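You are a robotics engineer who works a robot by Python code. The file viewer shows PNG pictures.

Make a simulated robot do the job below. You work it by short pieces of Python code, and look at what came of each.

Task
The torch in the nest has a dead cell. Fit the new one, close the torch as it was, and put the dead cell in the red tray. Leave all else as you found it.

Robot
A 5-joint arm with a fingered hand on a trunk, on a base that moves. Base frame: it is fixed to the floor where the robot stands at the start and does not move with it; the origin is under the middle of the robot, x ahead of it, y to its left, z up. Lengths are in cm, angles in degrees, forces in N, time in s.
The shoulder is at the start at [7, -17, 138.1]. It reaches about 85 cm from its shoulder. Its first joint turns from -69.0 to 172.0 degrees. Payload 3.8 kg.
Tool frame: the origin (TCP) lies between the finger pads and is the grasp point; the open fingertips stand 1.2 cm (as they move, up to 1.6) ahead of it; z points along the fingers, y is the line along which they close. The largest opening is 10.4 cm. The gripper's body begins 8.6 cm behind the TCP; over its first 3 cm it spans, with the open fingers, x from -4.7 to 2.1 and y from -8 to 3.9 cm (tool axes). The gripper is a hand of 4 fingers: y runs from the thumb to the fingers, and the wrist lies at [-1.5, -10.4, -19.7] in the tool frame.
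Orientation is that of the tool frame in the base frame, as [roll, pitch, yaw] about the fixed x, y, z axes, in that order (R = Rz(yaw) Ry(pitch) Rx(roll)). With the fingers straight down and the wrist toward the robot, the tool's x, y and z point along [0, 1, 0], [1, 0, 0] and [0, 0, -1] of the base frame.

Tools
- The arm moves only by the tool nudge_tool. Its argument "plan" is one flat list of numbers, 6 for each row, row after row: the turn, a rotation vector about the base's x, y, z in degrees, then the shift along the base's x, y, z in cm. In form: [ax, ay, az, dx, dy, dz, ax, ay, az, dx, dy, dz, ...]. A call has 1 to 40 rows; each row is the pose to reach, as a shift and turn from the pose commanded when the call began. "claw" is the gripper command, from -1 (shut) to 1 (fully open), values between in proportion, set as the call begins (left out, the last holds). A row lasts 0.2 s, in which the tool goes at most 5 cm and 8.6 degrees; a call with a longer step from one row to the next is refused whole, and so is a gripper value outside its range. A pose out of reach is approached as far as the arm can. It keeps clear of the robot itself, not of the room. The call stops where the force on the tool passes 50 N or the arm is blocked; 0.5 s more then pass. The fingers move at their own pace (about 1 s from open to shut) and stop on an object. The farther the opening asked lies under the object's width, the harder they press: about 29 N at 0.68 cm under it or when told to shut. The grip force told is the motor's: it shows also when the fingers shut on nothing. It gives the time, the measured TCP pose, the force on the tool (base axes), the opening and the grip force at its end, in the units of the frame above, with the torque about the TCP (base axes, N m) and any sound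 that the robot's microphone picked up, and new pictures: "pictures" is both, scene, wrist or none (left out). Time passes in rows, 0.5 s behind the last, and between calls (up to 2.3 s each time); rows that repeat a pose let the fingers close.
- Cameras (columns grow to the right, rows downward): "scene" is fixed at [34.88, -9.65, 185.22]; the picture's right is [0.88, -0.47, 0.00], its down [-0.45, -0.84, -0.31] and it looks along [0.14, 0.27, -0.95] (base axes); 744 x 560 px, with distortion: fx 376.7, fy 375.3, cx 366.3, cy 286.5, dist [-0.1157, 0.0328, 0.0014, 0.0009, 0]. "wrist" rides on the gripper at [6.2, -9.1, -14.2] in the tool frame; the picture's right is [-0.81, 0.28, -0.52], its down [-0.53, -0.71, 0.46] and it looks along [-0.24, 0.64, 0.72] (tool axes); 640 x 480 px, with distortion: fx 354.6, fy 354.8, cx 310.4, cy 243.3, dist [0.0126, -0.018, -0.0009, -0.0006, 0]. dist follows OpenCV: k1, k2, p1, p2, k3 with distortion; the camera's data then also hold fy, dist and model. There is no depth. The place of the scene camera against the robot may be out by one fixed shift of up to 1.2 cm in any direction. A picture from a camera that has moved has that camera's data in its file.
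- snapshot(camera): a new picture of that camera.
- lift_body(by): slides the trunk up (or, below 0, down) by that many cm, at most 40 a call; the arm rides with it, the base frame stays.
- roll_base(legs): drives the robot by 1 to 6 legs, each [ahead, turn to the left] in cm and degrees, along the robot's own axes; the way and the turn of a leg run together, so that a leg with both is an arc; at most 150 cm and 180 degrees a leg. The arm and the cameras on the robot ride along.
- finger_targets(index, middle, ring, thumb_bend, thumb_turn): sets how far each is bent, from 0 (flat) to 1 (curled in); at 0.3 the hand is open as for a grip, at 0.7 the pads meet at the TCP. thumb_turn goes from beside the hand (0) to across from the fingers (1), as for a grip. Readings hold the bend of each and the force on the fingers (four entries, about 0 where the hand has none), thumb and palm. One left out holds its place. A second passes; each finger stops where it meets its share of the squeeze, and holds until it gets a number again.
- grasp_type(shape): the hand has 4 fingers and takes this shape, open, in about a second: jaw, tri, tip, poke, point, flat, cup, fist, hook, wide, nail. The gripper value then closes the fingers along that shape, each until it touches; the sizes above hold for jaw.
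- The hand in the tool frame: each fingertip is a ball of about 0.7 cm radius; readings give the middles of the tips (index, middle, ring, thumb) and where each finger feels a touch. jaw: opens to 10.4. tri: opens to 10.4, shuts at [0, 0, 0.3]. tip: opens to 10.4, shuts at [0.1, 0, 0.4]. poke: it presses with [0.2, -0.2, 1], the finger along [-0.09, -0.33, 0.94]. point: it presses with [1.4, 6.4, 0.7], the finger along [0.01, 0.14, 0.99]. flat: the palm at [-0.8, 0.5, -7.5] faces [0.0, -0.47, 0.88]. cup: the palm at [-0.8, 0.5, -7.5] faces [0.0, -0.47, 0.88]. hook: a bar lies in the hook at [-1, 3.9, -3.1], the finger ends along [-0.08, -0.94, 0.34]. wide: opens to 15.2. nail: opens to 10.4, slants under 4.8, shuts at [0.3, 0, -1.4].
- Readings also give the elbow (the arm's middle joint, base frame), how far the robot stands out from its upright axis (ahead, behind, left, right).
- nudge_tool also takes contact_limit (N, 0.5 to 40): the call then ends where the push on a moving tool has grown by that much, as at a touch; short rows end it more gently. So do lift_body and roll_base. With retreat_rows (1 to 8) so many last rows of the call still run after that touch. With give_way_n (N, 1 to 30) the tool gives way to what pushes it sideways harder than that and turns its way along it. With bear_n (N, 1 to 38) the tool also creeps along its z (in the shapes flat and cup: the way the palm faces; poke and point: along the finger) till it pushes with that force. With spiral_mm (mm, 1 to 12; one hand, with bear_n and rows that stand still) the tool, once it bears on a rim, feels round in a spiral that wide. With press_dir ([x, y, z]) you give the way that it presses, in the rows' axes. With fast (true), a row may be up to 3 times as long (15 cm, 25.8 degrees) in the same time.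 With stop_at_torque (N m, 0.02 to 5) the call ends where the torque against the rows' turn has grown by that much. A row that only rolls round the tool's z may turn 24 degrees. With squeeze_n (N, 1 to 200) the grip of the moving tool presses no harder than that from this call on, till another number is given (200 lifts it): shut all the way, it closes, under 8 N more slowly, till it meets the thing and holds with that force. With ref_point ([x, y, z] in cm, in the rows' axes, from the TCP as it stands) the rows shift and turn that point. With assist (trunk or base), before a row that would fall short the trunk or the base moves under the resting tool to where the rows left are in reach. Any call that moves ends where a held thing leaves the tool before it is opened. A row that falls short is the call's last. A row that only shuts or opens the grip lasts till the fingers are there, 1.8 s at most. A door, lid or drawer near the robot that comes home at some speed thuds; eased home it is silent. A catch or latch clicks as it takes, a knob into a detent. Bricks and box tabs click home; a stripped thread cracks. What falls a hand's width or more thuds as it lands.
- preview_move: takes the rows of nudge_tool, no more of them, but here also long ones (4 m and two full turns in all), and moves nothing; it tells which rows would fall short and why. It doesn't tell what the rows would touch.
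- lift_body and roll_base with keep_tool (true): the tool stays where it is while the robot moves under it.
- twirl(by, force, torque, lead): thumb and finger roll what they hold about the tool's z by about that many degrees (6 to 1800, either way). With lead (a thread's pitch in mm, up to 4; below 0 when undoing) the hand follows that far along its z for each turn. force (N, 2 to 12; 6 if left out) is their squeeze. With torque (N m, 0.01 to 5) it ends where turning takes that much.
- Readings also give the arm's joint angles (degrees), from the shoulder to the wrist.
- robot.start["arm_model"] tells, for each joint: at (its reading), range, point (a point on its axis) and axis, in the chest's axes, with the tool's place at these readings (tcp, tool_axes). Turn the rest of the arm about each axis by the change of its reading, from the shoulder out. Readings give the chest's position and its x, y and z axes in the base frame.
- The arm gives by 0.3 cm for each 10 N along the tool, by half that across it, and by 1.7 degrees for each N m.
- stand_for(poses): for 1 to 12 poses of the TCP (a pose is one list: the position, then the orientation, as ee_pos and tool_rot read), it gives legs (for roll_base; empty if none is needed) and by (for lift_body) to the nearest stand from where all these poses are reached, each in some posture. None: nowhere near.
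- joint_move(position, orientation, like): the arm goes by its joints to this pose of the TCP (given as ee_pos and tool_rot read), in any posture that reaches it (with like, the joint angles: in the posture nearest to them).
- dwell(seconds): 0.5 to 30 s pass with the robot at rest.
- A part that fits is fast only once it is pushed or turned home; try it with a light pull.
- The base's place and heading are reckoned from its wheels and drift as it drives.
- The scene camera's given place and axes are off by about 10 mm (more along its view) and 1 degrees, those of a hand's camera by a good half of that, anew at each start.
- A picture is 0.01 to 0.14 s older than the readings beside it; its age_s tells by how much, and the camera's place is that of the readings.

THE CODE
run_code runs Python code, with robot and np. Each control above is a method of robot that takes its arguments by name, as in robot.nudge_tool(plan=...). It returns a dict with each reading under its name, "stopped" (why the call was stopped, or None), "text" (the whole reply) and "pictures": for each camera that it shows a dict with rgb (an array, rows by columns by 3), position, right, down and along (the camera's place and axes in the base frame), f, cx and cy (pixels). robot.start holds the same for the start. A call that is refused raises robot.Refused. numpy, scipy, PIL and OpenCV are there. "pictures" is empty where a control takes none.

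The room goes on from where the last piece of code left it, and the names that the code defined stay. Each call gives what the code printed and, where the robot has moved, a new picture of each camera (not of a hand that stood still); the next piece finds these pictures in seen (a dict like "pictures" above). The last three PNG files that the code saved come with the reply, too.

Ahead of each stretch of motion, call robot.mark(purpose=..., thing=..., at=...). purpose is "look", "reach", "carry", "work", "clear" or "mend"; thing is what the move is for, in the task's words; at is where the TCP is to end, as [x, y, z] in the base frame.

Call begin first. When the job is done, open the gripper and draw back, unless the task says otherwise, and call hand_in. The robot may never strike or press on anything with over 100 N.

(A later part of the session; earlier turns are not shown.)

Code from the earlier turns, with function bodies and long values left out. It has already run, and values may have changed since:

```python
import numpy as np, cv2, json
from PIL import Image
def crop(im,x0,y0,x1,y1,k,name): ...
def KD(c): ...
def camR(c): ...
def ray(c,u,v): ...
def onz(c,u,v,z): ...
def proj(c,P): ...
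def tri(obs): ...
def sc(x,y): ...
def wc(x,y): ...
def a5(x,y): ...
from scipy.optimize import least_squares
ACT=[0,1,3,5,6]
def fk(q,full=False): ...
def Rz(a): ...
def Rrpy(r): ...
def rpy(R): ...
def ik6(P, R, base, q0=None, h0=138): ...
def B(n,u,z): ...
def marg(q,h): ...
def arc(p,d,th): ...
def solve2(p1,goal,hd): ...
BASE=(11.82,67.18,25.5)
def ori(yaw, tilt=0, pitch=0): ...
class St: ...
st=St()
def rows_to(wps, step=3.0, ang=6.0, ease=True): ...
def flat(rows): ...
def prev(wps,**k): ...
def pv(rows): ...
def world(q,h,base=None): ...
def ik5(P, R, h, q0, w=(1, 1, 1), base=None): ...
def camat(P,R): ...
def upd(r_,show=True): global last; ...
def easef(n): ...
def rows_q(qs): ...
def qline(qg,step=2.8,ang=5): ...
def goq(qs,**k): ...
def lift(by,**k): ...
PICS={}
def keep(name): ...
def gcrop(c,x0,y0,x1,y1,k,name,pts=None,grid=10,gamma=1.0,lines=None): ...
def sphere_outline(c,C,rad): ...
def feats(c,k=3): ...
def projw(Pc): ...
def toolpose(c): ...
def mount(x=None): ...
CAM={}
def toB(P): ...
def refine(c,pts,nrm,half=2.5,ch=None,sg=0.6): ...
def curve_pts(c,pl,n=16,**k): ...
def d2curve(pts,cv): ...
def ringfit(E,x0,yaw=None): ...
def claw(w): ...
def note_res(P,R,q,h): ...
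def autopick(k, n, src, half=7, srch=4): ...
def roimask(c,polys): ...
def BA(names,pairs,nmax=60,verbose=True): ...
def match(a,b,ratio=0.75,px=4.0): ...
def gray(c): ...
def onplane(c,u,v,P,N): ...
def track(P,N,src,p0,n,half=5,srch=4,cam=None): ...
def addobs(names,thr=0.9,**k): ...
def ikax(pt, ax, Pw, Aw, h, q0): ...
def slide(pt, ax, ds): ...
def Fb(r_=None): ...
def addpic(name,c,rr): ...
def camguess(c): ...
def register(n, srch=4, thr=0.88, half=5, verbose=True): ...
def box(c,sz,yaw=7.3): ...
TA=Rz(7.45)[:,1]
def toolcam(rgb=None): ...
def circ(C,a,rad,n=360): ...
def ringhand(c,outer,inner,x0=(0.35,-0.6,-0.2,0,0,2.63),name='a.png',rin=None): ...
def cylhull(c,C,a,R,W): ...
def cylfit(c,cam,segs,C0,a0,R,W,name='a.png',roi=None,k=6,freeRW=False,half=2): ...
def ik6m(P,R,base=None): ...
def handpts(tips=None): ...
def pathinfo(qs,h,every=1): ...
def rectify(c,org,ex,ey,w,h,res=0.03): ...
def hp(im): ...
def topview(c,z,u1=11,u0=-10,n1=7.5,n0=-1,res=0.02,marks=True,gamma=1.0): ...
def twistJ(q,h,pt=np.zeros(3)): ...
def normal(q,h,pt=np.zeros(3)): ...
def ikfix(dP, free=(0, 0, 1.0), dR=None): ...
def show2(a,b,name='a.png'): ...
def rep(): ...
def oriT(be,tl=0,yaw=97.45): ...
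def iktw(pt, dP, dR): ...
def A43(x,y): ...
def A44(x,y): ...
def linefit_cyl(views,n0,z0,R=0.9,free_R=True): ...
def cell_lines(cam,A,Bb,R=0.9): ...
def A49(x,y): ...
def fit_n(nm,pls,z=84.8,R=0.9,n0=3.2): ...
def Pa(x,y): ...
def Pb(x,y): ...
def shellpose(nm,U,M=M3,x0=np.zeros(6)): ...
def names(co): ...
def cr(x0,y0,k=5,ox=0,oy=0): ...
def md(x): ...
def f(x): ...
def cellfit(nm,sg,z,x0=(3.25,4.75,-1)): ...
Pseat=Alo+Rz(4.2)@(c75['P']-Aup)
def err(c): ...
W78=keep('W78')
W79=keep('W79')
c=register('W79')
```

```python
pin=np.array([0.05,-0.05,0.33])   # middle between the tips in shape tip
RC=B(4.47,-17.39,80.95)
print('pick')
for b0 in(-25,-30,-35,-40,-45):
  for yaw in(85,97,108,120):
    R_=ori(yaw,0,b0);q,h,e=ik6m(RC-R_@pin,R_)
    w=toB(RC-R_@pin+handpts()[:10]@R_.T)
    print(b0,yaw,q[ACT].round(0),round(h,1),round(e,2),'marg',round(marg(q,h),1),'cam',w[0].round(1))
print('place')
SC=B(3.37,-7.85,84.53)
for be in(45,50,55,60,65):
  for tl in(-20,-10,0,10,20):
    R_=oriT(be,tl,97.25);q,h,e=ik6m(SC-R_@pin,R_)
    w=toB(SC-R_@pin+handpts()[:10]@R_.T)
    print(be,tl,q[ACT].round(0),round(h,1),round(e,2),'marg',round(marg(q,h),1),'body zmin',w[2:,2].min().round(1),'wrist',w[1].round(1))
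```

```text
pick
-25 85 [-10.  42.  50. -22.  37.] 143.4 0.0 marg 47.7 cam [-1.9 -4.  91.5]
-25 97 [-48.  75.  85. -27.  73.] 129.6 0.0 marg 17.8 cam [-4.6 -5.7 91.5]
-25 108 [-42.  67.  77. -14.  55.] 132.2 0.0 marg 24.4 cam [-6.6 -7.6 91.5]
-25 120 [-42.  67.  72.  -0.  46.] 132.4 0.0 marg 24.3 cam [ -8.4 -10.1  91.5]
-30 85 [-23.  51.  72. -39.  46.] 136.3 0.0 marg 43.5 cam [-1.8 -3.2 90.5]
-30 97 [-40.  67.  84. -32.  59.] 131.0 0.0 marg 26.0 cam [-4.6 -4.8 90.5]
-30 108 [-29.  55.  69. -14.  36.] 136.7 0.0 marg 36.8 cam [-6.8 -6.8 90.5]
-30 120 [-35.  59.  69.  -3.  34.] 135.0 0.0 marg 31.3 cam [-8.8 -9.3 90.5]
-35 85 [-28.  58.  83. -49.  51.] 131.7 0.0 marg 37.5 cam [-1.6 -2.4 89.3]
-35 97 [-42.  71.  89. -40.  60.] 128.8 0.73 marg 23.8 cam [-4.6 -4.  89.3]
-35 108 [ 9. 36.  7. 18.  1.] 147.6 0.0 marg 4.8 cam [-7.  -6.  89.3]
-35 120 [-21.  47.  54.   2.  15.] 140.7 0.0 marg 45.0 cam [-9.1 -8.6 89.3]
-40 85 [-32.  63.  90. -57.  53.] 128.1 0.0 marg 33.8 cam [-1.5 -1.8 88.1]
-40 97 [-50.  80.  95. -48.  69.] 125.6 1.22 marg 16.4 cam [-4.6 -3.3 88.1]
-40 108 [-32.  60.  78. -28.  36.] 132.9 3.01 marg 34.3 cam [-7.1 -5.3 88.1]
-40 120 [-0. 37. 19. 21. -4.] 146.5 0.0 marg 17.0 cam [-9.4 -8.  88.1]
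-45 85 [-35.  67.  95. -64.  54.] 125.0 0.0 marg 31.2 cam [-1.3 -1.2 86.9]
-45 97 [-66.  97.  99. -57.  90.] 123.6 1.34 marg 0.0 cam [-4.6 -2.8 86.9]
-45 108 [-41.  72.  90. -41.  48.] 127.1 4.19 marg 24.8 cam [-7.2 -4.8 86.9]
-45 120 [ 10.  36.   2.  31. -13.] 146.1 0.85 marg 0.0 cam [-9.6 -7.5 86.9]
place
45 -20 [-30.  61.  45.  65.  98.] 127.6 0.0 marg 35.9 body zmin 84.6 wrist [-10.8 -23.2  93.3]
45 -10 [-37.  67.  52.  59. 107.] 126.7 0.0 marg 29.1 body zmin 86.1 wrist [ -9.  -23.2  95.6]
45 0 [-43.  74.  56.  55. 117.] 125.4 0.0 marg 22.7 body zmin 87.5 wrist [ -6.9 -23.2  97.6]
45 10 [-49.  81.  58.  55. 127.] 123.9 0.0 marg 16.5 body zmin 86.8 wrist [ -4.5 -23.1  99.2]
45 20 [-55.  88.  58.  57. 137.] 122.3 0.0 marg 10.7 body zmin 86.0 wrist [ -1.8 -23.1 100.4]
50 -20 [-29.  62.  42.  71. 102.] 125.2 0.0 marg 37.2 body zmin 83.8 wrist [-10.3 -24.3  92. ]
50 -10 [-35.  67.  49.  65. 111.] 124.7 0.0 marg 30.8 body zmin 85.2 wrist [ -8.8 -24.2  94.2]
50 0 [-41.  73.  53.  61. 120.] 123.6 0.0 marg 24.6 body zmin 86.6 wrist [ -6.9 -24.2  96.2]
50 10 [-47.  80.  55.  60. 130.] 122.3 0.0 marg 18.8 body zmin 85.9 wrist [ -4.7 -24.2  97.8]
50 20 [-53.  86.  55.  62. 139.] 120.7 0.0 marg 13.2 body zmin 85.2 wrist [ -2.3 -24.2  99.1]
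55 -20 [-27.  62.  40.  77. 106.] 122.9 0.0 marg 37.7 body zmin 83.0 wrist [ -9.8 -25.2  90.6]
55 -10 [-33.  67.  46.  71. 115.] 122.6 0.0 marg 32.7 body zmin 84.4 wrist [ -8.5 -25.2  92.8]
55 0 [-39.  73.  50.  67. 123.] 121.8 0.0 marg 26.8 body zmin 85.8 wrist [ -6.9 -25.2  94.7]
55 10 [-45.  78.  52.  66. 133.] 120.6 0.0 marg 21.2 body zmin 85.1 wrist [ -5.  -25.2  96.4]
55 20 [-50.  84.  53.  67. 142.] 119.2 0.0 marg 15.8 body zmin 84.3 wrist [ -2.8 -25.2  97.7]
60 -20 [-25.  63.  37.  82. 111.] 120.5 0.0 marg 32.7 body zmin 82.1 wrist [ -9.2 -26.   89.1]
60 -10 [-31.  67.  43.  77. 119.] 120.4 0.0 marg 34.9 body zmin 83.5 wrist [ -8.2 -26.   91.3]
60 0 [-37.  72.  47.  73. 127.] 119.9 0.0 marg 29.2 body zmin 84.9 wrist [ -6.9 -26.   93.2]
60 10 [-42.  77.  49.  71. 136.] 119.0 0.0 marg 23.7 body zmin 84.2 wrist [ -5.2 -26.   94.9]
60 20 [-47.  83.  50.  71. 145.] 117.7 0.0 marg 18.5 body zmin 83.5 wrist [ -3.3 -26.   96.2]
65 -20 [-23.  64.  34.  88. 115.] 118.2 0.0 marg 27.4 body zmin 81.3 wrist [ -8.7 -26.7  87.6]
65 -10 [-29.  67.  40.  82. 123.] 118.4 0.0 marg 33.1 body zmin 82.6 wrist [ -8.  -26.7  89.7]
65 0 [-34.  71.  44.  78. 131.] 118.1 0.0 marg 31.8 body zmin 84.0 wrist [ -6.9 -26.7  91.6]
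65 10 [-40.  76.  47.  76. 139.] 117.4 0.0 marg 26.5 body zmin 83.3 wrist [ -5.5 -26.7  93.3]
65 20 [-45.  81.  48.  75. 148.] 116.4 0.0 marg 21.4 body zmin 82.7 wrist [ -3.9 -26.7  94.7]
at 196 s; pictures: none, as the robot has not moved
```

```python
for b0 in(-10,-15,-20):
  for yaw in(97,108,120):
    R_=ori(yaw,0,b0);q,h,e=ik6(RC-R_@pin,R_,BASE,[-48,75,0,80,0,-10,70],128)
    w=toB(RC-R_@pin+handpts()[:10]@R_.T)
    print(b0,yaw,q[ACT].round(0),round(h,1),round(e,2),'marg',round(marg(q,h),1),'cam',w[0].round(1),normal(q,h,pin).round(2))
for be in(65,70,75,80):
  for tl in(-5,0,5,10):
    R_=oriT(be,tl,97.25);q,h,e=ik6(SC-R_@pin,R_,BASE,[-34,71,0,44,0,78,131],118)
    w=toB(SC-R_@pin+handpts()[:10]@R_.T);el=toB(Rz(BASE[2])@(fk(q,True)[2][3]+[0,0,h])+[BASE[0],BASE[1],0])
    print(be,tl,q[ACT].round(0),round(h,1),round(e,2),'marg',round(marg(q,h),1),'body zmin',w[2:,2].min().round(1),'wrist',w[1].round(1),'elbow',el.round(0),normal(q,h,pin).round(2))
```

```text
-10 97 [-52.  79.  76.  -5.  87.] 129.7 0.0 marg 13.7 cam [-4.6 -8.8 94.2] [-0.87  0.22  1.   -0.05 -0.32  0.02]
-10 108 [-51.  78.  71.   6.  77.] 129.5 0.0 marg 15.1 cam [ -6.1 -10.7  94.2] [-0.86  0.32  1.   -0.11 -0.3  -0.05]
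-10 120 [-51.  79.  66.  18.  69.] 128.5 0.0 marg 14.9 cam [ -7.2 -13.   94.2] [-0.83  0.43  1.   -0.17 -0.25 -0.12]
-15 97 [-52.  78.  79. -12.  84.] 129.8 0.0 marg 14.2 cam [-4.6 -7.7 93.4] [-0.94  0.14  1.   -0.   -0.38  0.09]
-15 108 [-49.  76.  74.  -1.  72.] 130.2 0.0 marg 16.8 cam [-6.3 -9.6 93.4] [-0.94  0.25  1.   -0.07 -0.38 -0.  ]
-15 120 [-49.  76.  69.  11.  63.] 129.7 0.0 marg 16.9 cam [ -7.7 -12.   93.4] [-0.87  0.35  1.   -0.13 -0.31 -0.08]
-20 97 [-51.  77.  82. -20.  79.] 129.7 0.0 marg 15.4 cam [-4.6 -6.6 92.5] [-1.07  0.06  1.    0.02 -0.51  0.17]
-20 108 [-46.  72.  76.  -8.  65.] 131.0 0.0 marg 19.6 cam [-6.5 -8.6 92.5] [-1.1   0.2   1.   -0.07 -0.55  0.05]
-20 120 [-46.  72.  71.   5.  56.] 130.9 0.0 marg 19.9 cam [ -8.1 -11.   92.5] [-0.96  0.31  1.   -0.11 -0.41 -0.06]
65 -5 [-31.  69.  42.  80. 127.] 118.3 0.0 marg 34.6 body zmin 83.3 wrist [ -7.5 -26.7  90.7] elbow [-24. -10. 106.] [-0.89  0.99  1.   -0.34 -0.03 -0.58]
65 0 [-34.  71.  44.  78. 131.] 118.1 0.0 marg 31.8 body zmin 84.0 wrist [ -6.9 -26.7  91.6] elbow [-24. -10. 107.] [-0.91  0.98  1.   -0.36 -0.05 -0.57]
65 5 [-37.  74.  46.  76. 135.] 117.8 0.0 marg 29.1 body zmin 83.7 wrist [ -6.2 -26.7  92.5] elbow [-23. -10. 108.] [-0.93  0.97  1.   -0.38 -0.07 -0.55]
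65 10 [-40.  76.  47.  76. 139.] 117.4 0.0 marg 26.5 body zmin 83.3 wrist [ -5.5 -26.7  93.3] elbow [-23. -10. 109.] [-0.96  0.97  1.   -0.4  -0.08 -0.54]
70 -5 [-29.  69.  39.  85. 131.] 116.4 0.0 marg 30.5 body zmin 82.4 wrist [ -7.3 -27.3  89. ] elbow [-23.  -9. 104.] [-0.91  1.08  1.   -0.31  0.   -0.61]
70 0 [-31.  70.  41.  83. 134.] 116.3 0.0 marg 32.4 body zmin 83.1 wrist [ -6.9 -27.2  89.9] elbow [-23. -10. 105.] [-0.93  1.06  1.   -0.34 -0.02 -0.6 ]
70 5 [-34.  72.  43.  81. 138.] 116.2 0.0 marg 32.0 body zmin 82.8 wrist [ -6.4 -27.2  90.8] elbow [-23. -10. 106.] [-0.95  1.05  1.   -0.36 -0.04 -0.59]
70 10 [-37.  75.  44.  80. 143.] 115.9 0.0 marg 29.4 body zmin 82.5 wrist [ -5.8 -27.2  91.7] elbow [-23. -10. 107.] [-0.97  1.04  1.   -0.38 -0.06 -0.58]
75 -5 [-26.  68.  36.  89. 135.] 114.6 0.0 marg 25.9 body zmin 81.6 wrist [ -7.2 -27.6  87.3] elbow [-23.  -9. 102.] [-0.93  1.15  1.   -0.29  0.03 -0.63]
75 0 [-28.  70.  39.  87. 138.] 114.7 0.0 marg 28.1 body zmin 82.3 wrist [ -6.9 -27.6  88.2] elbow [-23.  -9. 103.] [-0.94  1.13  1.   -0.31  0.01 -0.63]
75 5 [-31.  71.  40.  85. 142.] 114.7 0.0 marg 29.8 body zmin 81.9 wrist [ -6.5 -27.6  89.1] elbow [-23. -10. 104.] [-0.96  1.11  1.   -0.33 -0.01 -0.62]
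75 10 [-34.  73.  42.  84. 146.] 114.6 0.0 marg 25.9 body zmin 81.6 wrist [ -6.1 -27.6  90. ] elbow [-23. -10. 105.] [-0.98  1.1   1.   -0.35 -0.03 -0.61]
80 -5 [-22.  67.  34.  93. 139.] 113.0 0.0 marg 21.7 body zmin 80.7 wrist [ -7.  -27.9  85.6] elbow [-23.  -9. 100.] [-0.94  1.22  1.   -0.25  0.06 -0.65]
80 0 [-25.  68.  36.  91. 142.] 113.3 0.0 marg 24.0 body zmin 81.4 wrist [ -6.9 -27.9  86.5] elbow [-23.  -9. 101.] [-0.95  1.19  1.   -0.27  0.04 -0.64]
80 5 [-28.  70.  38.  89. 146.] 113.4 0.0 marg 26.1 body zmin 81.1 wrist [ -6.7 -27.9  87.4] elbow [-23.  -9. 102.] [-0.96  1.16  1.   -0.3   0.02 -0.64]
80 10 [-30.  72.  40.  87. 150.] 113.5 0.0 marg 22.5 body zmin 80.8 wrist [ -6.4 -27.9  88.3] elbow [-23. -10. 103.] [-0.97  1.14  1.   -0.32  0.01 -0.63]
at 196 s; pictures: none, as the robot has not moved
```

```python
Rr=ori(100,0,-20);Pr=RC-Rr@pin
qr,hr,e=ik6(Pr,Rr,BASE,[-48,75,0,80,0,-10,70],128);print(qr[ACT],hr,e,toB(Pr))
pathinfo(qline(qr),138.5)
```

```text
[-48.89  75.25  80.47 -16.47  74.65] 130.18715547958345 3.097037187848012e-14 [  4.52 -17.32  81.28]
tcp [ 3.9  1.1 91. ] cam [ -5.6   5.9 105.5] body zmin 99.3 tips zmin 90.7 elbow [-23. -11. 132.]
tcp [ 4.4 -1.2 90.6] cam [ -5.3   4.3 104.7] body zmin 99.1 tips zmin 90.3 elbow [-23. -11. 132.]
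tcp [ 4.8 -4.1 90.2] cam [ -5.1   2.3 103.8] body zmin 98.5 tips zmin 89.9 elbow [-23. -11. 132.]
tcp [ 5.  -7.3 89.9] cam [ -4.9   0.1 103. ] body zmin 98.0 tips zmin 89.6 elbow [-23. -11. 132.]
tcp [  5.1 -10.5  89.7] cam [ -4.8  -2.2 102.2] body zmin 97.5 tips zmin 89.4 elbow [-24. -11. 131.]
tcp [  4.9 -13.5  89.6] cam [ -4.9  -4.3 101.6] body zmin 97.2 tips zmin 89.3 elbow [-24. -11. 131.]
tcp [  4.7 -15.8  89.6] cam [ -5.   -6.  101.1] body zmin 97.0 tips zmin 89.2 elbow [-24. -11. 131.]
tcp [  4.5 -17.3  89.6] cam [ -5.1  -7.1 100.8] body zmin 96.9 tips zmin 89.2 elbow [-24. -11. 131.]
at 196 s; pictures: none, as the robot has not moved
```

```python
robot.mark(purpose="clear",thing="upper shell",at=[float(x) for x in (st.P+[0,0,5]).round(1)])
upd(robot.nudge_tool(plan=[0]*6,claw=claw(6.2)));rep()
lift(138.2-st.h)
upd(robot.grasp_type(shape='tip'))
W80=keep('W80');register('W80')
robot.mark(purpose="reach",thing="ring of the torch",at=[float(x) for x in Pr.round(1)])
goq(qline(qr),claw=claw(7.0),squeeze_n=12);rep()
W81=keep('W81');register('W81')
lift(Pr[2]+2.6-st.P[2]);rep()
W82=keep('W82');c=register('W82')
for t in last['fingertips']: print(toB(c['P']+c['R']@t))
Image.fromarray(cv2.resize(W80['rgb'],None,fx=2,fy=2,interpolation=cv2.INTER_CUBIC)).save('a.png')
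Image.fromarray(cv2.resize(W82['rgb'],None,fx=2,fy=2,interpolation=cv2.INTER_CUBIC)).save('b.png')
Image.fromarray(np.hstack([topview(CAM[k],81.45,u1=-13,u0=-23,n1=9.5,n0=-0.5,res=0.02,gamma=0.8) for k in('W81','W82')])).save('c.png')
```

```text
t 198.6 pos [61.59, 40.11, 85.86] rot [179.9, -5.0, 100.9] F [0.2, 0.1, -0.2] T [0.04, 0.01, 0.01] w 6.17 gf 0.0 h 132.93 q [-52.1  80.5 104.4 -19.2  95. ] stop None
    mean force: [-0.9, -0.56, 2.3] | joints allow a turn about the tool's z of: [0.0, -20.0]
   tips [[0.57, 3.78, 0.39], [-1.04, 3.76, 0.27], [-2.69, 3.83, -0.02], [-0.02, -3.92, 0.33]] [0.1, 0.0, 0.0, 0.0, 0.0, 0.0] F n,u,z [-1.  -0.4  2.3] T n,u,z [0.04 0.   0.01]
t 199.8 pos [61.55, 39.99, 90.94] rot [-180.0, -5.0, 100.9] F [0.5, -0.6, -0.8] T [-0.02, 0.0, -0.02] w 6.17 gf 0.1 h 138.02 q [-52.2  80.6 104.4 -19.3  95.2] stop None
t 200.7 pos [61.53, 39.99, 90.94] rot [179.9, -5.0, 100.9] F [-0.7, 0.3, 0.3] T [0.03, 0.04, -0.02] w 10.21 gf 0.0 h 138.02 q [-52.1  80.6 104.4 -19.2  95.1] stop None
W80 97 med 0.09 d [-0.02 -0.    0.07 -0.08  0.01 -0.  ] TCP [ 3.69  2.61 91.  ] [179.98  -4.96 100.98]
t 202.7 pos [64.78, 20.29, 89.14] rot [-179.7, 19.7, 99.7] F [0.7, 0.2, -0.1] T [0.02, 0.0, 0.01] w 7.08 gf 0.0 h 137.99 q [-49.5  75.8  80.6 -16.5  75.6] stop None
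    joints allow a turn about the tool's z of: [10.0, 0.0]
   tips [[-0.1, 4.18, 0.46], [-0.92, -0.36, -4.68], [-2.58, -0.79, -5.53], [-0.02, -4.25, 0.29]] [0.1, 0.0, 0.2, 0.1, 0.1, 0.1] F n,u,z [ 0.7  0.1 -0.1] T n,u,z [ 0.02 -0.    0.01]
W81 16 med 0.24 d [-0.1  -0.01  0.02 -0.01 -0.02  0.1 ] TCP [  4.43 -17.41  89.12] [-179.76   19.76   99.81]
t 204.0 pos [64.78, 20.3, 83.9] rot [-179.8, 19.8, 99.8] F [-0.2, -0.4, 0.3] T [-0.01, 0.01, 0.01] w 7.08 gf 0.2 h 132.62 q [-49.4  75.7  80.6 -16.5  75.5] stop None
   tips [[-0.1, 4.18, 0.46], [-0.92, -0.36, -4.68], [-2.58, -0.79, -5.53], [-0.02, -4.25, 0.29]] [0.0, 0.0, 0.1, 0.0, 0.1, 0.0] F n,u,z [-0.3 -0.4  0.3] T n,u,z [-0.01  0.01  0.01]
W82 9 med 0.17 d [ 0.02  0.13 -0.01 -0.01 -0.03 -0.03] TCP [  4.49 -17.34  83.87] [-179.82   19.89   99.77]
[  8.68 -17.39  83.46]
[  4.11 -16.63  88.58]
[  3.75 -17.92  89.95]
[  0.25 -17.66  83.61]
at 204 s; pictures: scene, wrist, a.png, b.png, c.png
```

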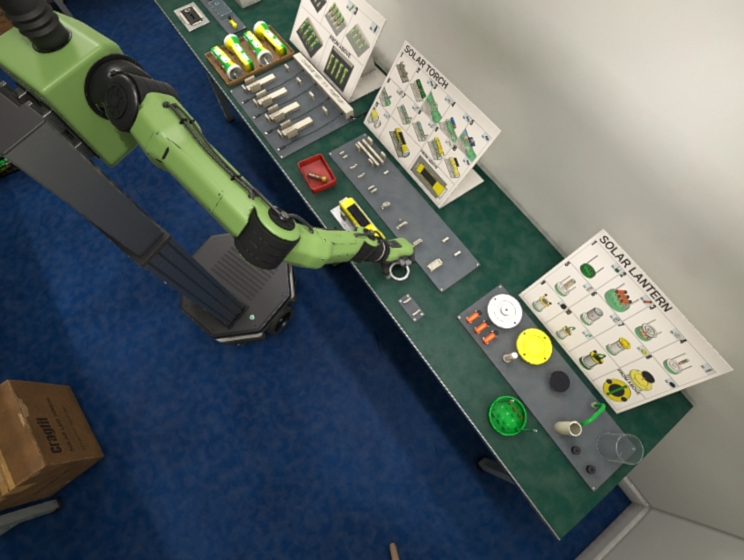

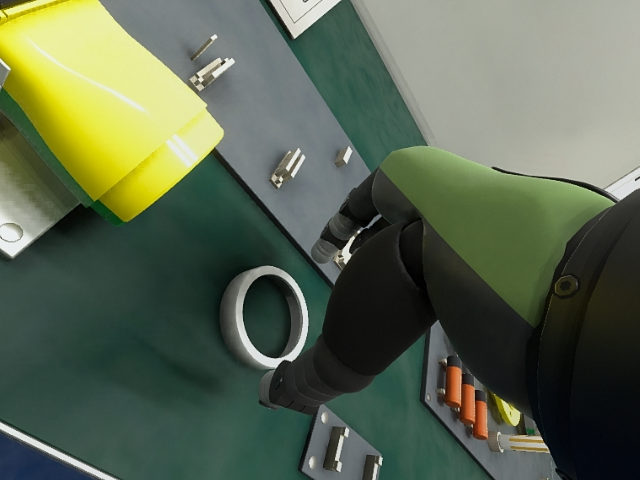

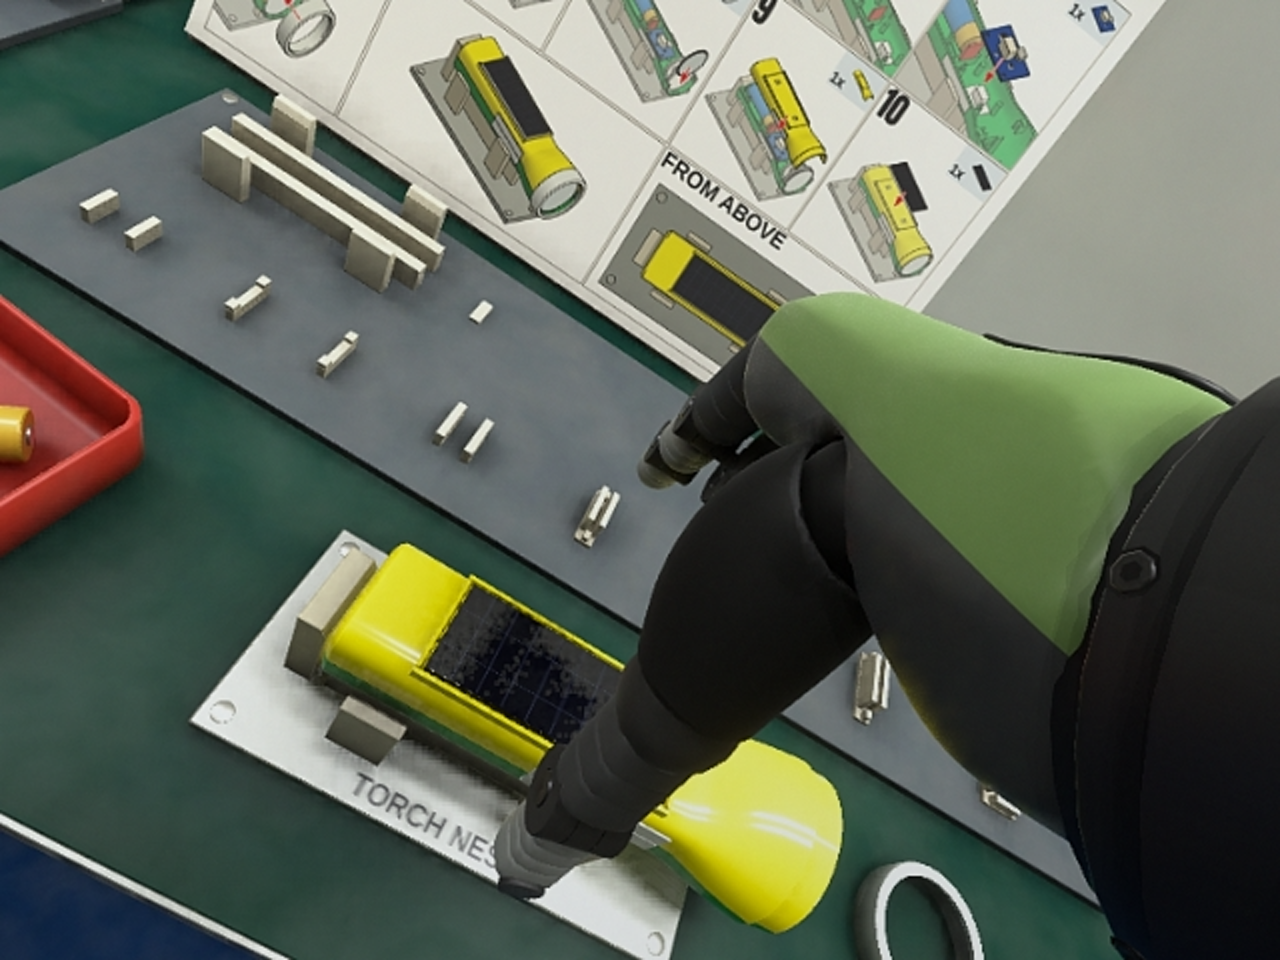

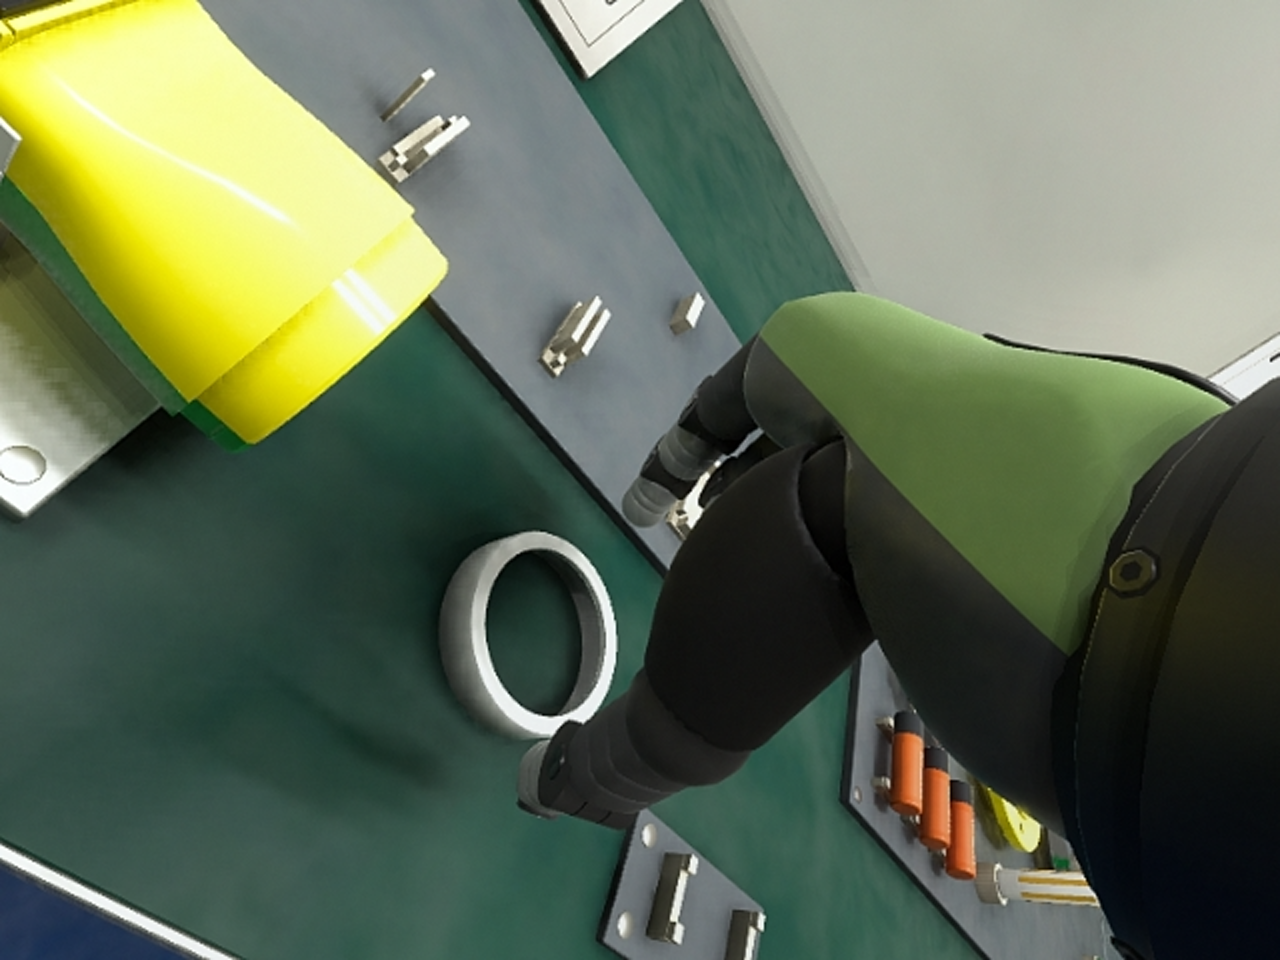

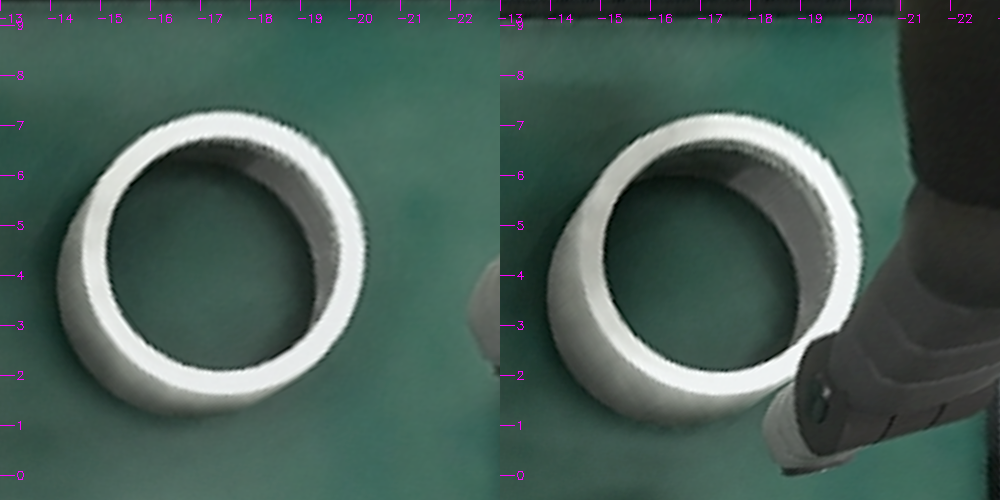

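```python
lift(-2.52);rep()
W83=keep('W83');c=register('W83')
zz=[toB(c['P']+c['R']@t) for t in last['fingertips']];print(zz[0],zz[3])
if 80.85<(zz[0][2]+zz[3][2])/2<81.12:
    upd(robot.nudge_tool(plan=[0]*18,claw=-1,squeeze_n=12));rep()
W84=keep('W84');c=register('W84')
for t in last['fingertips']: print(toB(c['P']+c['R']@t))
Image.fromarray(np.hstack([topview(CAM[k],81.45,u1=-13,u0=-23,n1=9.5,n0=-0.5,res=0.02,gamma=0.8) for k in('W83','W84')])).save('c.png')
gcrop(W84,220,210,380,390,5,'a.png',grid=20,gamma=.8)
```

```text
t 205.0 pos [64.72, 20.37, 81.34] rot [-179.8, 19.8, 99.8] F [-0.3, 0.0, -0.1] T [0.0, 0.02, 0.01] w 7.08 gf 0.2 h 130.2 q [-49.4  75.7  80.7 -16.6  75.5] stop None
   tips [[-0.1, 4.18, 0.46], [-0.92, -0.36, -4.68], [-2.58, -0.79, -5.53], [-0.02, -4.25, 0.29]] [0.0, 0.1, 0.0, 0.1, 0.0, 0.0] F n,u,z [-0.3  0.  -0.1] T n,u,z [0.   0.02 0.01]
W83 6 med 0.15 d [-0.04  0.04  0.03 -0.04 -0.01  0.02] TCP [  4.49 -17.34  81.34] [-179.84   19.87   99.81]
[  8.67 -17.39  80.94] [  0.25 -17.66  81.09]
t 206.9 pos [64.7, 20.36, 81.31] rot [-179.8, 19.9, 99.8] F [-0.2, 0.1, -0.5] T [0.0, 0.01, 0.01] w 5.05 gf 11.5 h 130.2 q [-49.4  75.6  80.7 -16.6  75.5] stop None
    mean force: [-0.2, -0.06, 0.09] | touch: [[-0.05, 2.59, 0.41], -, -, [-0.04, -3.13, 0.29]] | joints allow a turn about the tool's z of: [10.0, 0.0]
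   tips [[0.02, 2.93, 0.37], [-0.91, -0.37, -5.64], [-2.49, -0.57, -6.4], [-0.03, -3.6, 0.27]] [11.2, 0.0, 0.0, 0.0, 11.1, 0.1] F n,u,z [-0.2 -0.   0.1] T n,u,z [0.   0.01 0.01]
W84 6 med 0.21 d [-0.05  0.04  0.03  0.01 -0.02 -0.01] TCP [  4.46 -17.34  81.31] [-179.86   19.87   99.77]
[  7.4  -17.31  80.95]
[  4.06 -16.3   86.92]
[  3.92 -17.53  88.18]
[  0.87 -17.63  81.07]
at 207 s; pictures: scene, wrist, c.png, a.png
```

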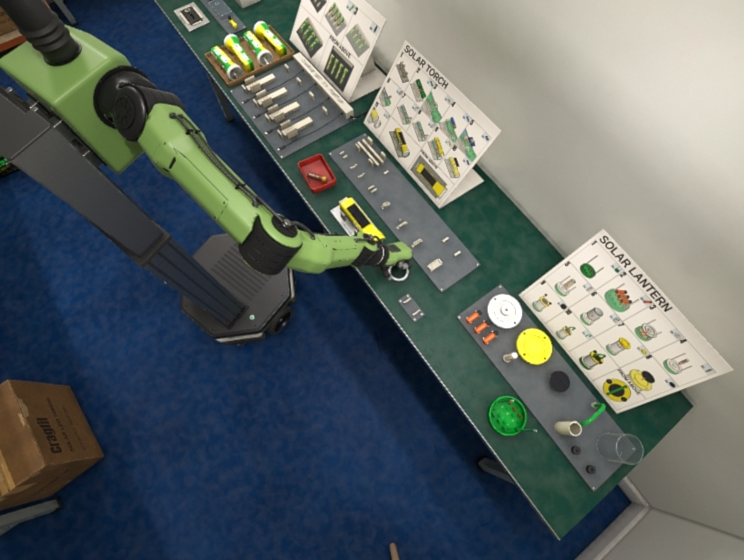

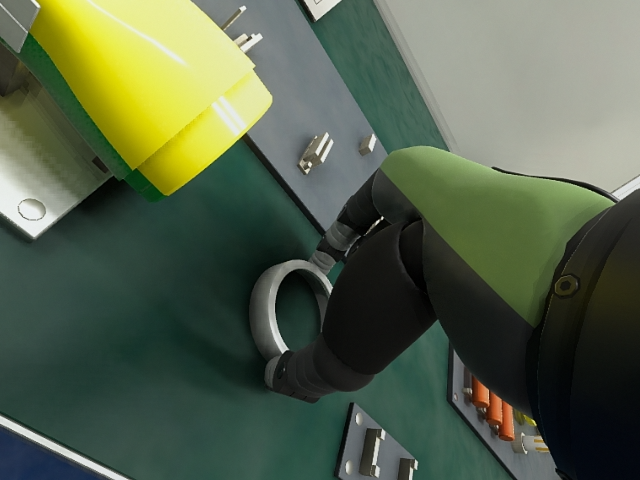

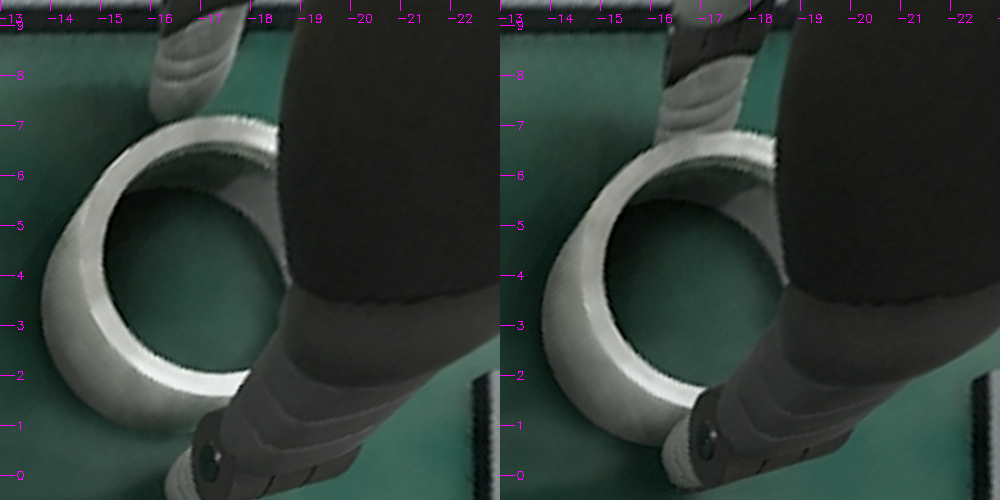

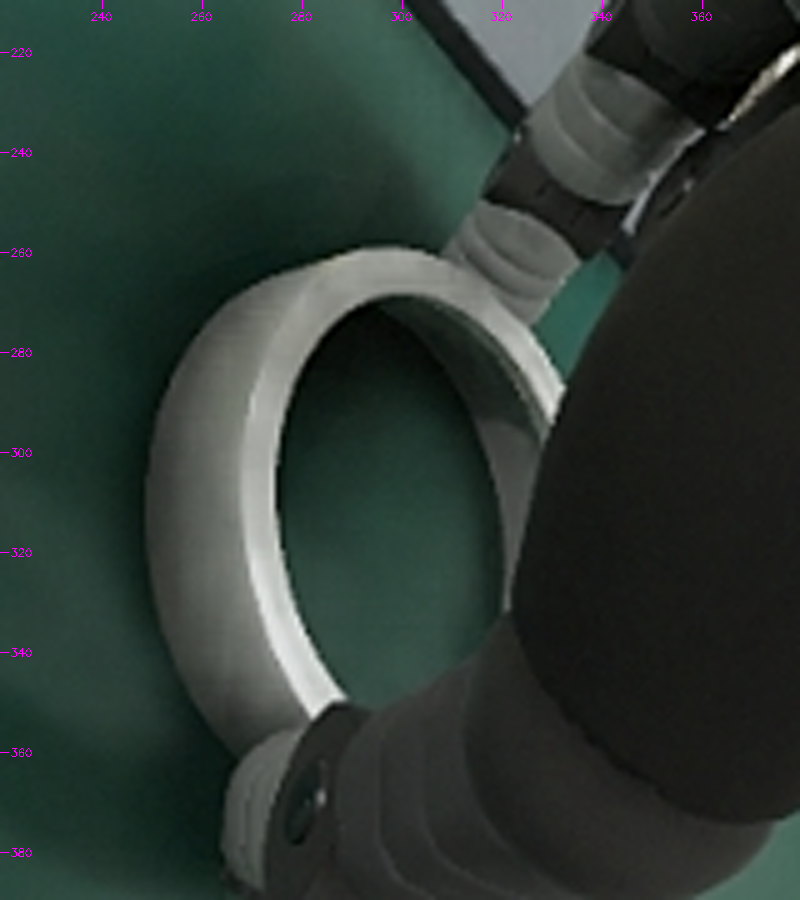

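```python
def circ2(C,a,R,n=120):
    a=a/np.linalg.norm(a);h_=np.eye(3)[np.argmin(abs(a))];e1=np.cross(a,h_);e1/=np.linalg.norm(e1);e2=np.cross(a,e1);t=np.linspace(0,2*np.pi,n)
    return C+R*(np.outer(np.cos(t),e1)+np.outer(np.sin(t),e2))
a84=cr(220,210)
SEG=dict(lip=[[a84(342,695),a84(300,635),a84(277,510),a84(290,400),a84(335,322),a84(400,295),a84(470,322),a84(543,420)]],
 fo=[[a84(350,250),a84(400,248),a84(440,260)],[a84(535,335),a84(562,385)]],
 ro=[[a84(232,750),a84(180,665),a84(147,530),a84(160,400),a84(210,315),a84(270,277)]])
TC=toolcam()
def ringtool(pic,SEG,x0,dims=None,name='a.png',half=2,fixaxis=None):
    # x: centre of the front face (tool), two turns of the rear direction
    E={k:np.vstack([curve_pts(pic,s_,n=max(5,3*len(s_)),half=half) for s_ in v]) for k,v in SEG.items()}
    def md(x):
        a=np.array([np.sin(np.radians(x[3])),np.sin(np.radians(x[4])),np.cos(np.radians(x[3]))]);a/=np.linalg.norm(a)
        if fixaxis is not None: a=fixaxis
        R_,ri,W_=dims if dims else x[5:8]
        return a,dict(lip=circ2(x[:3],a,ri),fo=circ2(x[:3],a,R_),ro=circ2(x[:3]+a*W_,a,R_))
    def f(x):
        m=md(x)[1];return np.concatenate([d2curve(E[k],proj(TC,m[k])) for k in E]+([] if dims else [[(x[7]-1.35)*10,(x[5]-2.84)*10]]))
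    o=least_squares(f,x0,loss='soft_l1',f_scale=0.4);a,m=md(o.x)
    gcrop(pic,220,210,380,390,5,name,pts=np.vstack(list(E.values())),lines=[proj(TC,v) for v in m.values()],gamma=0.8,grid=20)
    print('front centre',o.x[:3].round(3),'rear dir',a.round(3),'pitch',np.degrees(np.arctan2(a[0],a[2])).round(2),'side',np.degrees(np.arcsin(a[1])).round(2),o.x[5:].round(3),'rms',np.sqrt(np.mean(o.fun**2)).round(2))
    return o.x,a
c=CAM['W84'];down=c['R'].T@[0,0,-1.];print('down in tool',down,np.degrees(np.arctan2(down[0],down[2])), 'front centre by bench',c['R'].T@(B(4.13,-17.42,81.45)-c['P']))
x,a=ringtool(W84,SEG,[-0.1,-0.3,-0.1,20,0,2.84,2.3,1.35],fixaxis=down)
x2,a2=ringtool(W84,SEG,list(x[:3])+[20,0],dims=tuple(x[5:8]))
Image.fromarray(np.hstack([gcrop(PICS['W82'],60,60,240,240,4,None,grid=20,gamma=1.3),gcrop(W84,100,30,280,210,4,None,grid=20,gamma=1.3)])).save('b.png')
```

```text
down in tool [0.34 0.   0.94] 19.86581702909182 front centre by bench [-0.11 -0.34 -0.11]
front centre [-0.12 -0.33 -0.01] rear dir [0.34 0.   0.94] pitch 19.87 side 0.13 [2.86 2.36 1.29] rms 0.2
front centre [-0.13 -0.31  0.01] rear dir [0.34 0.   0.94] pitch 19.64 side 0.24 [] rms 0.17
at 207 s; pictures: a.png, b.png
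```

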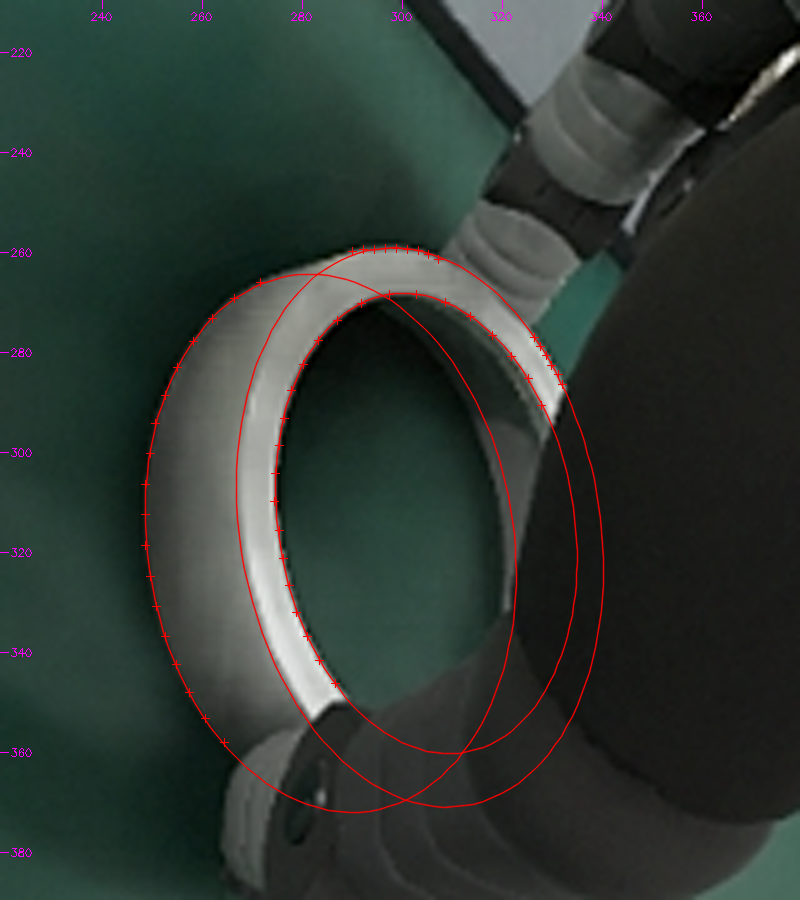

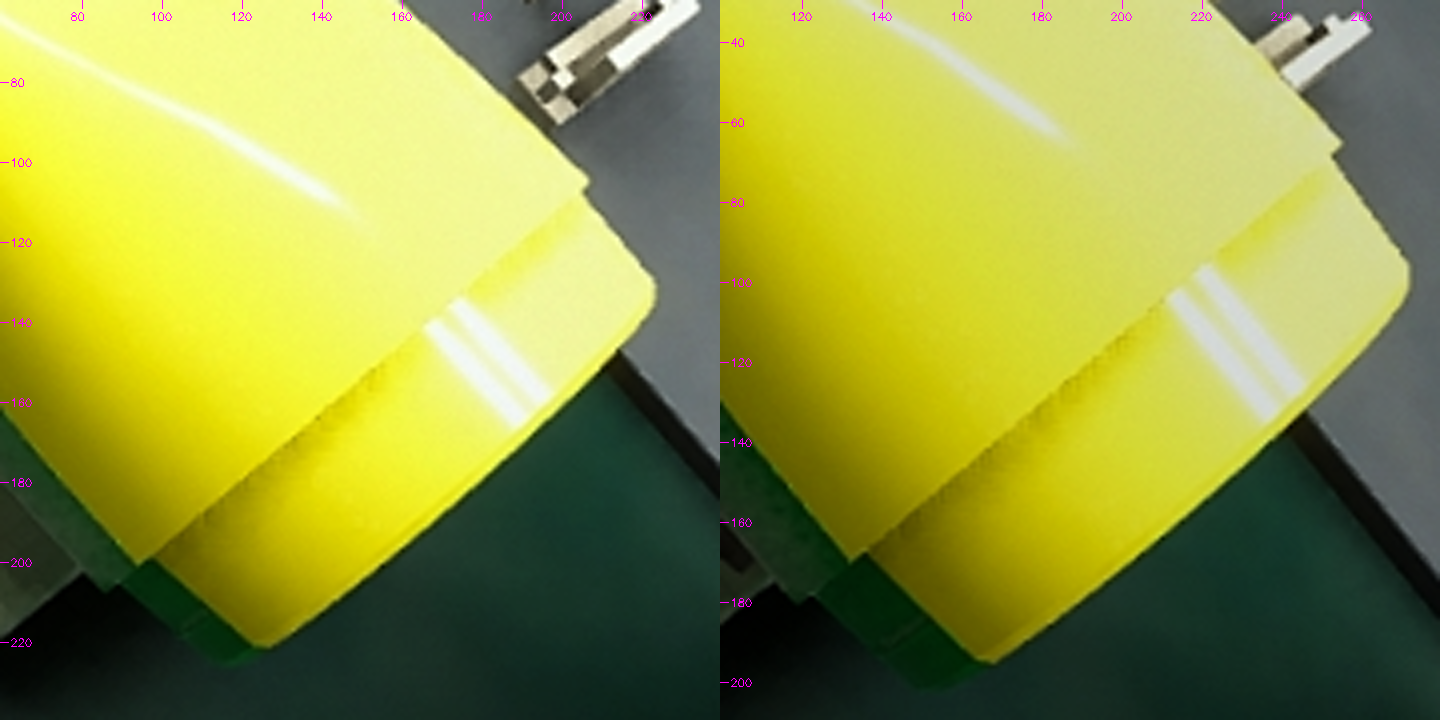

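```python
RDIM=tuple(x[5:8]);XR=x2.copy()
b82=cr(60,60,4);b84=cr(100,30,4,720,0)
p81=proj(CAM['W81'],[B(3.37,-7.7,84.53)])[0];p80=proj(CAM['W80'],[B(3.37,-7.7,84.53)])[0];print(p81,p80)
def spig_fit(S,x0=(3.37,84.53,-8.2,2.65),yaw=97.25,show=None):
    E={k:np.vstack([curve_pts(PICS[k],s_,n=max(5,3*len(s_)),half=2) for s_ in v]) for k,v in S.items()}
    a=np.array([np.cos(np.radians(yaw)),np.sin(np.radians(yaw)),0])
    H=lambda x,k:cylhull(CAM[k],B(x[0],x[2],x[1])+a*0.7,a,x[3],1.4)
    o=least_squares(lambda x:np.r_[np.concatenate([d2curve(E[k],H(x,k)) for k in E]),(x[3]-2.66)*5],x0,loss='soft_l1',f_scale=0.5)
    print('spigot n,z,u,R',o.x.round(3),'rms',np.sqrt(np.mean(o.fun**2)).round(2));return o.x,E,{k:H(o.x,k) for k in E}
S={'W82':[[b82(590,200),b82(645,272)],[b82(648,315),b82(610,358),b82(450,505),b82(290,638)],[b82(135,598),b82(215,658)]],
   'W84':[[b84(1340,165),b84(1400,252)],[b84(1402,305),b84(1320,398),b84(1180,522),b84(1010,652)],[b84(830,612),b84(908,680)]]}
xs,E,H=spig_fit(S)
for k in S: spig_fit({k:S[k]},xs)
r_=tri([(CAM['W82'],*b82(265,648)),(CAM['W84'],*b84(988,661))]);print('seam tip',toB(r_[0]),r_[1])
print(toB(onz(CAM['W82'],*b82(265,648),84.53)),toB(onz(CAM['W84'],*b84(988,661),84.53)),toB(onz(CAM['W82'],*b82(143,562),84.53)),toB(onz(CAM['W84'],*b84(852,560),84.53)))
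L=lambda k:[cylhull(CAM[k],B(xs[0],xs[2],xs[1])+TA*0.55,TA,xs[3],1.1)]
Image.fromarray(np.vstack([np.hstack([gcrop(PICS['W82'],60,60,240,240,3,None,grid=0,gamma=1.3,lines=L('W82')),gcrop(W84,100,30,280,210,3,None,grid=0,gamma=1.3,lines=L('W84'))]),
 np.hstack([gcrop(PICS['W81'],int(p81[0])-67,int(p81[1])-67,int(p81[0])+68,int(p81[1])+68,4,None,grid=0,lines=L('W81')),gcrop(PICS['W80'],int(p80[0])-67,345,int(p80[0])+68,480,4,None,grid=0,lines=L('W80'))])])).save('a.png')
```

```text
[103.02 210.59] [389.47 422.04]
spigot n,z,u,R [ 3.47 84.48 -8.15  2.69] rms 0.38
spigot n,z,u,R [ 3.4  84.57 -8.14  2.66] rms 0.38
spigot n,z,u,R [ 3.37 84.57 -8.14  2.66] rms 0.31
seam tip [ 0.79 -8.14 84.54] [0.0, 0.0]
[ 0.8  -8.14 84.53] [ 0.8  -8.14 84.53] [ 0.65 -7.07 84.53] [ 0.6  -7.08 84.53]
at 207 s; pictures: a.png
```

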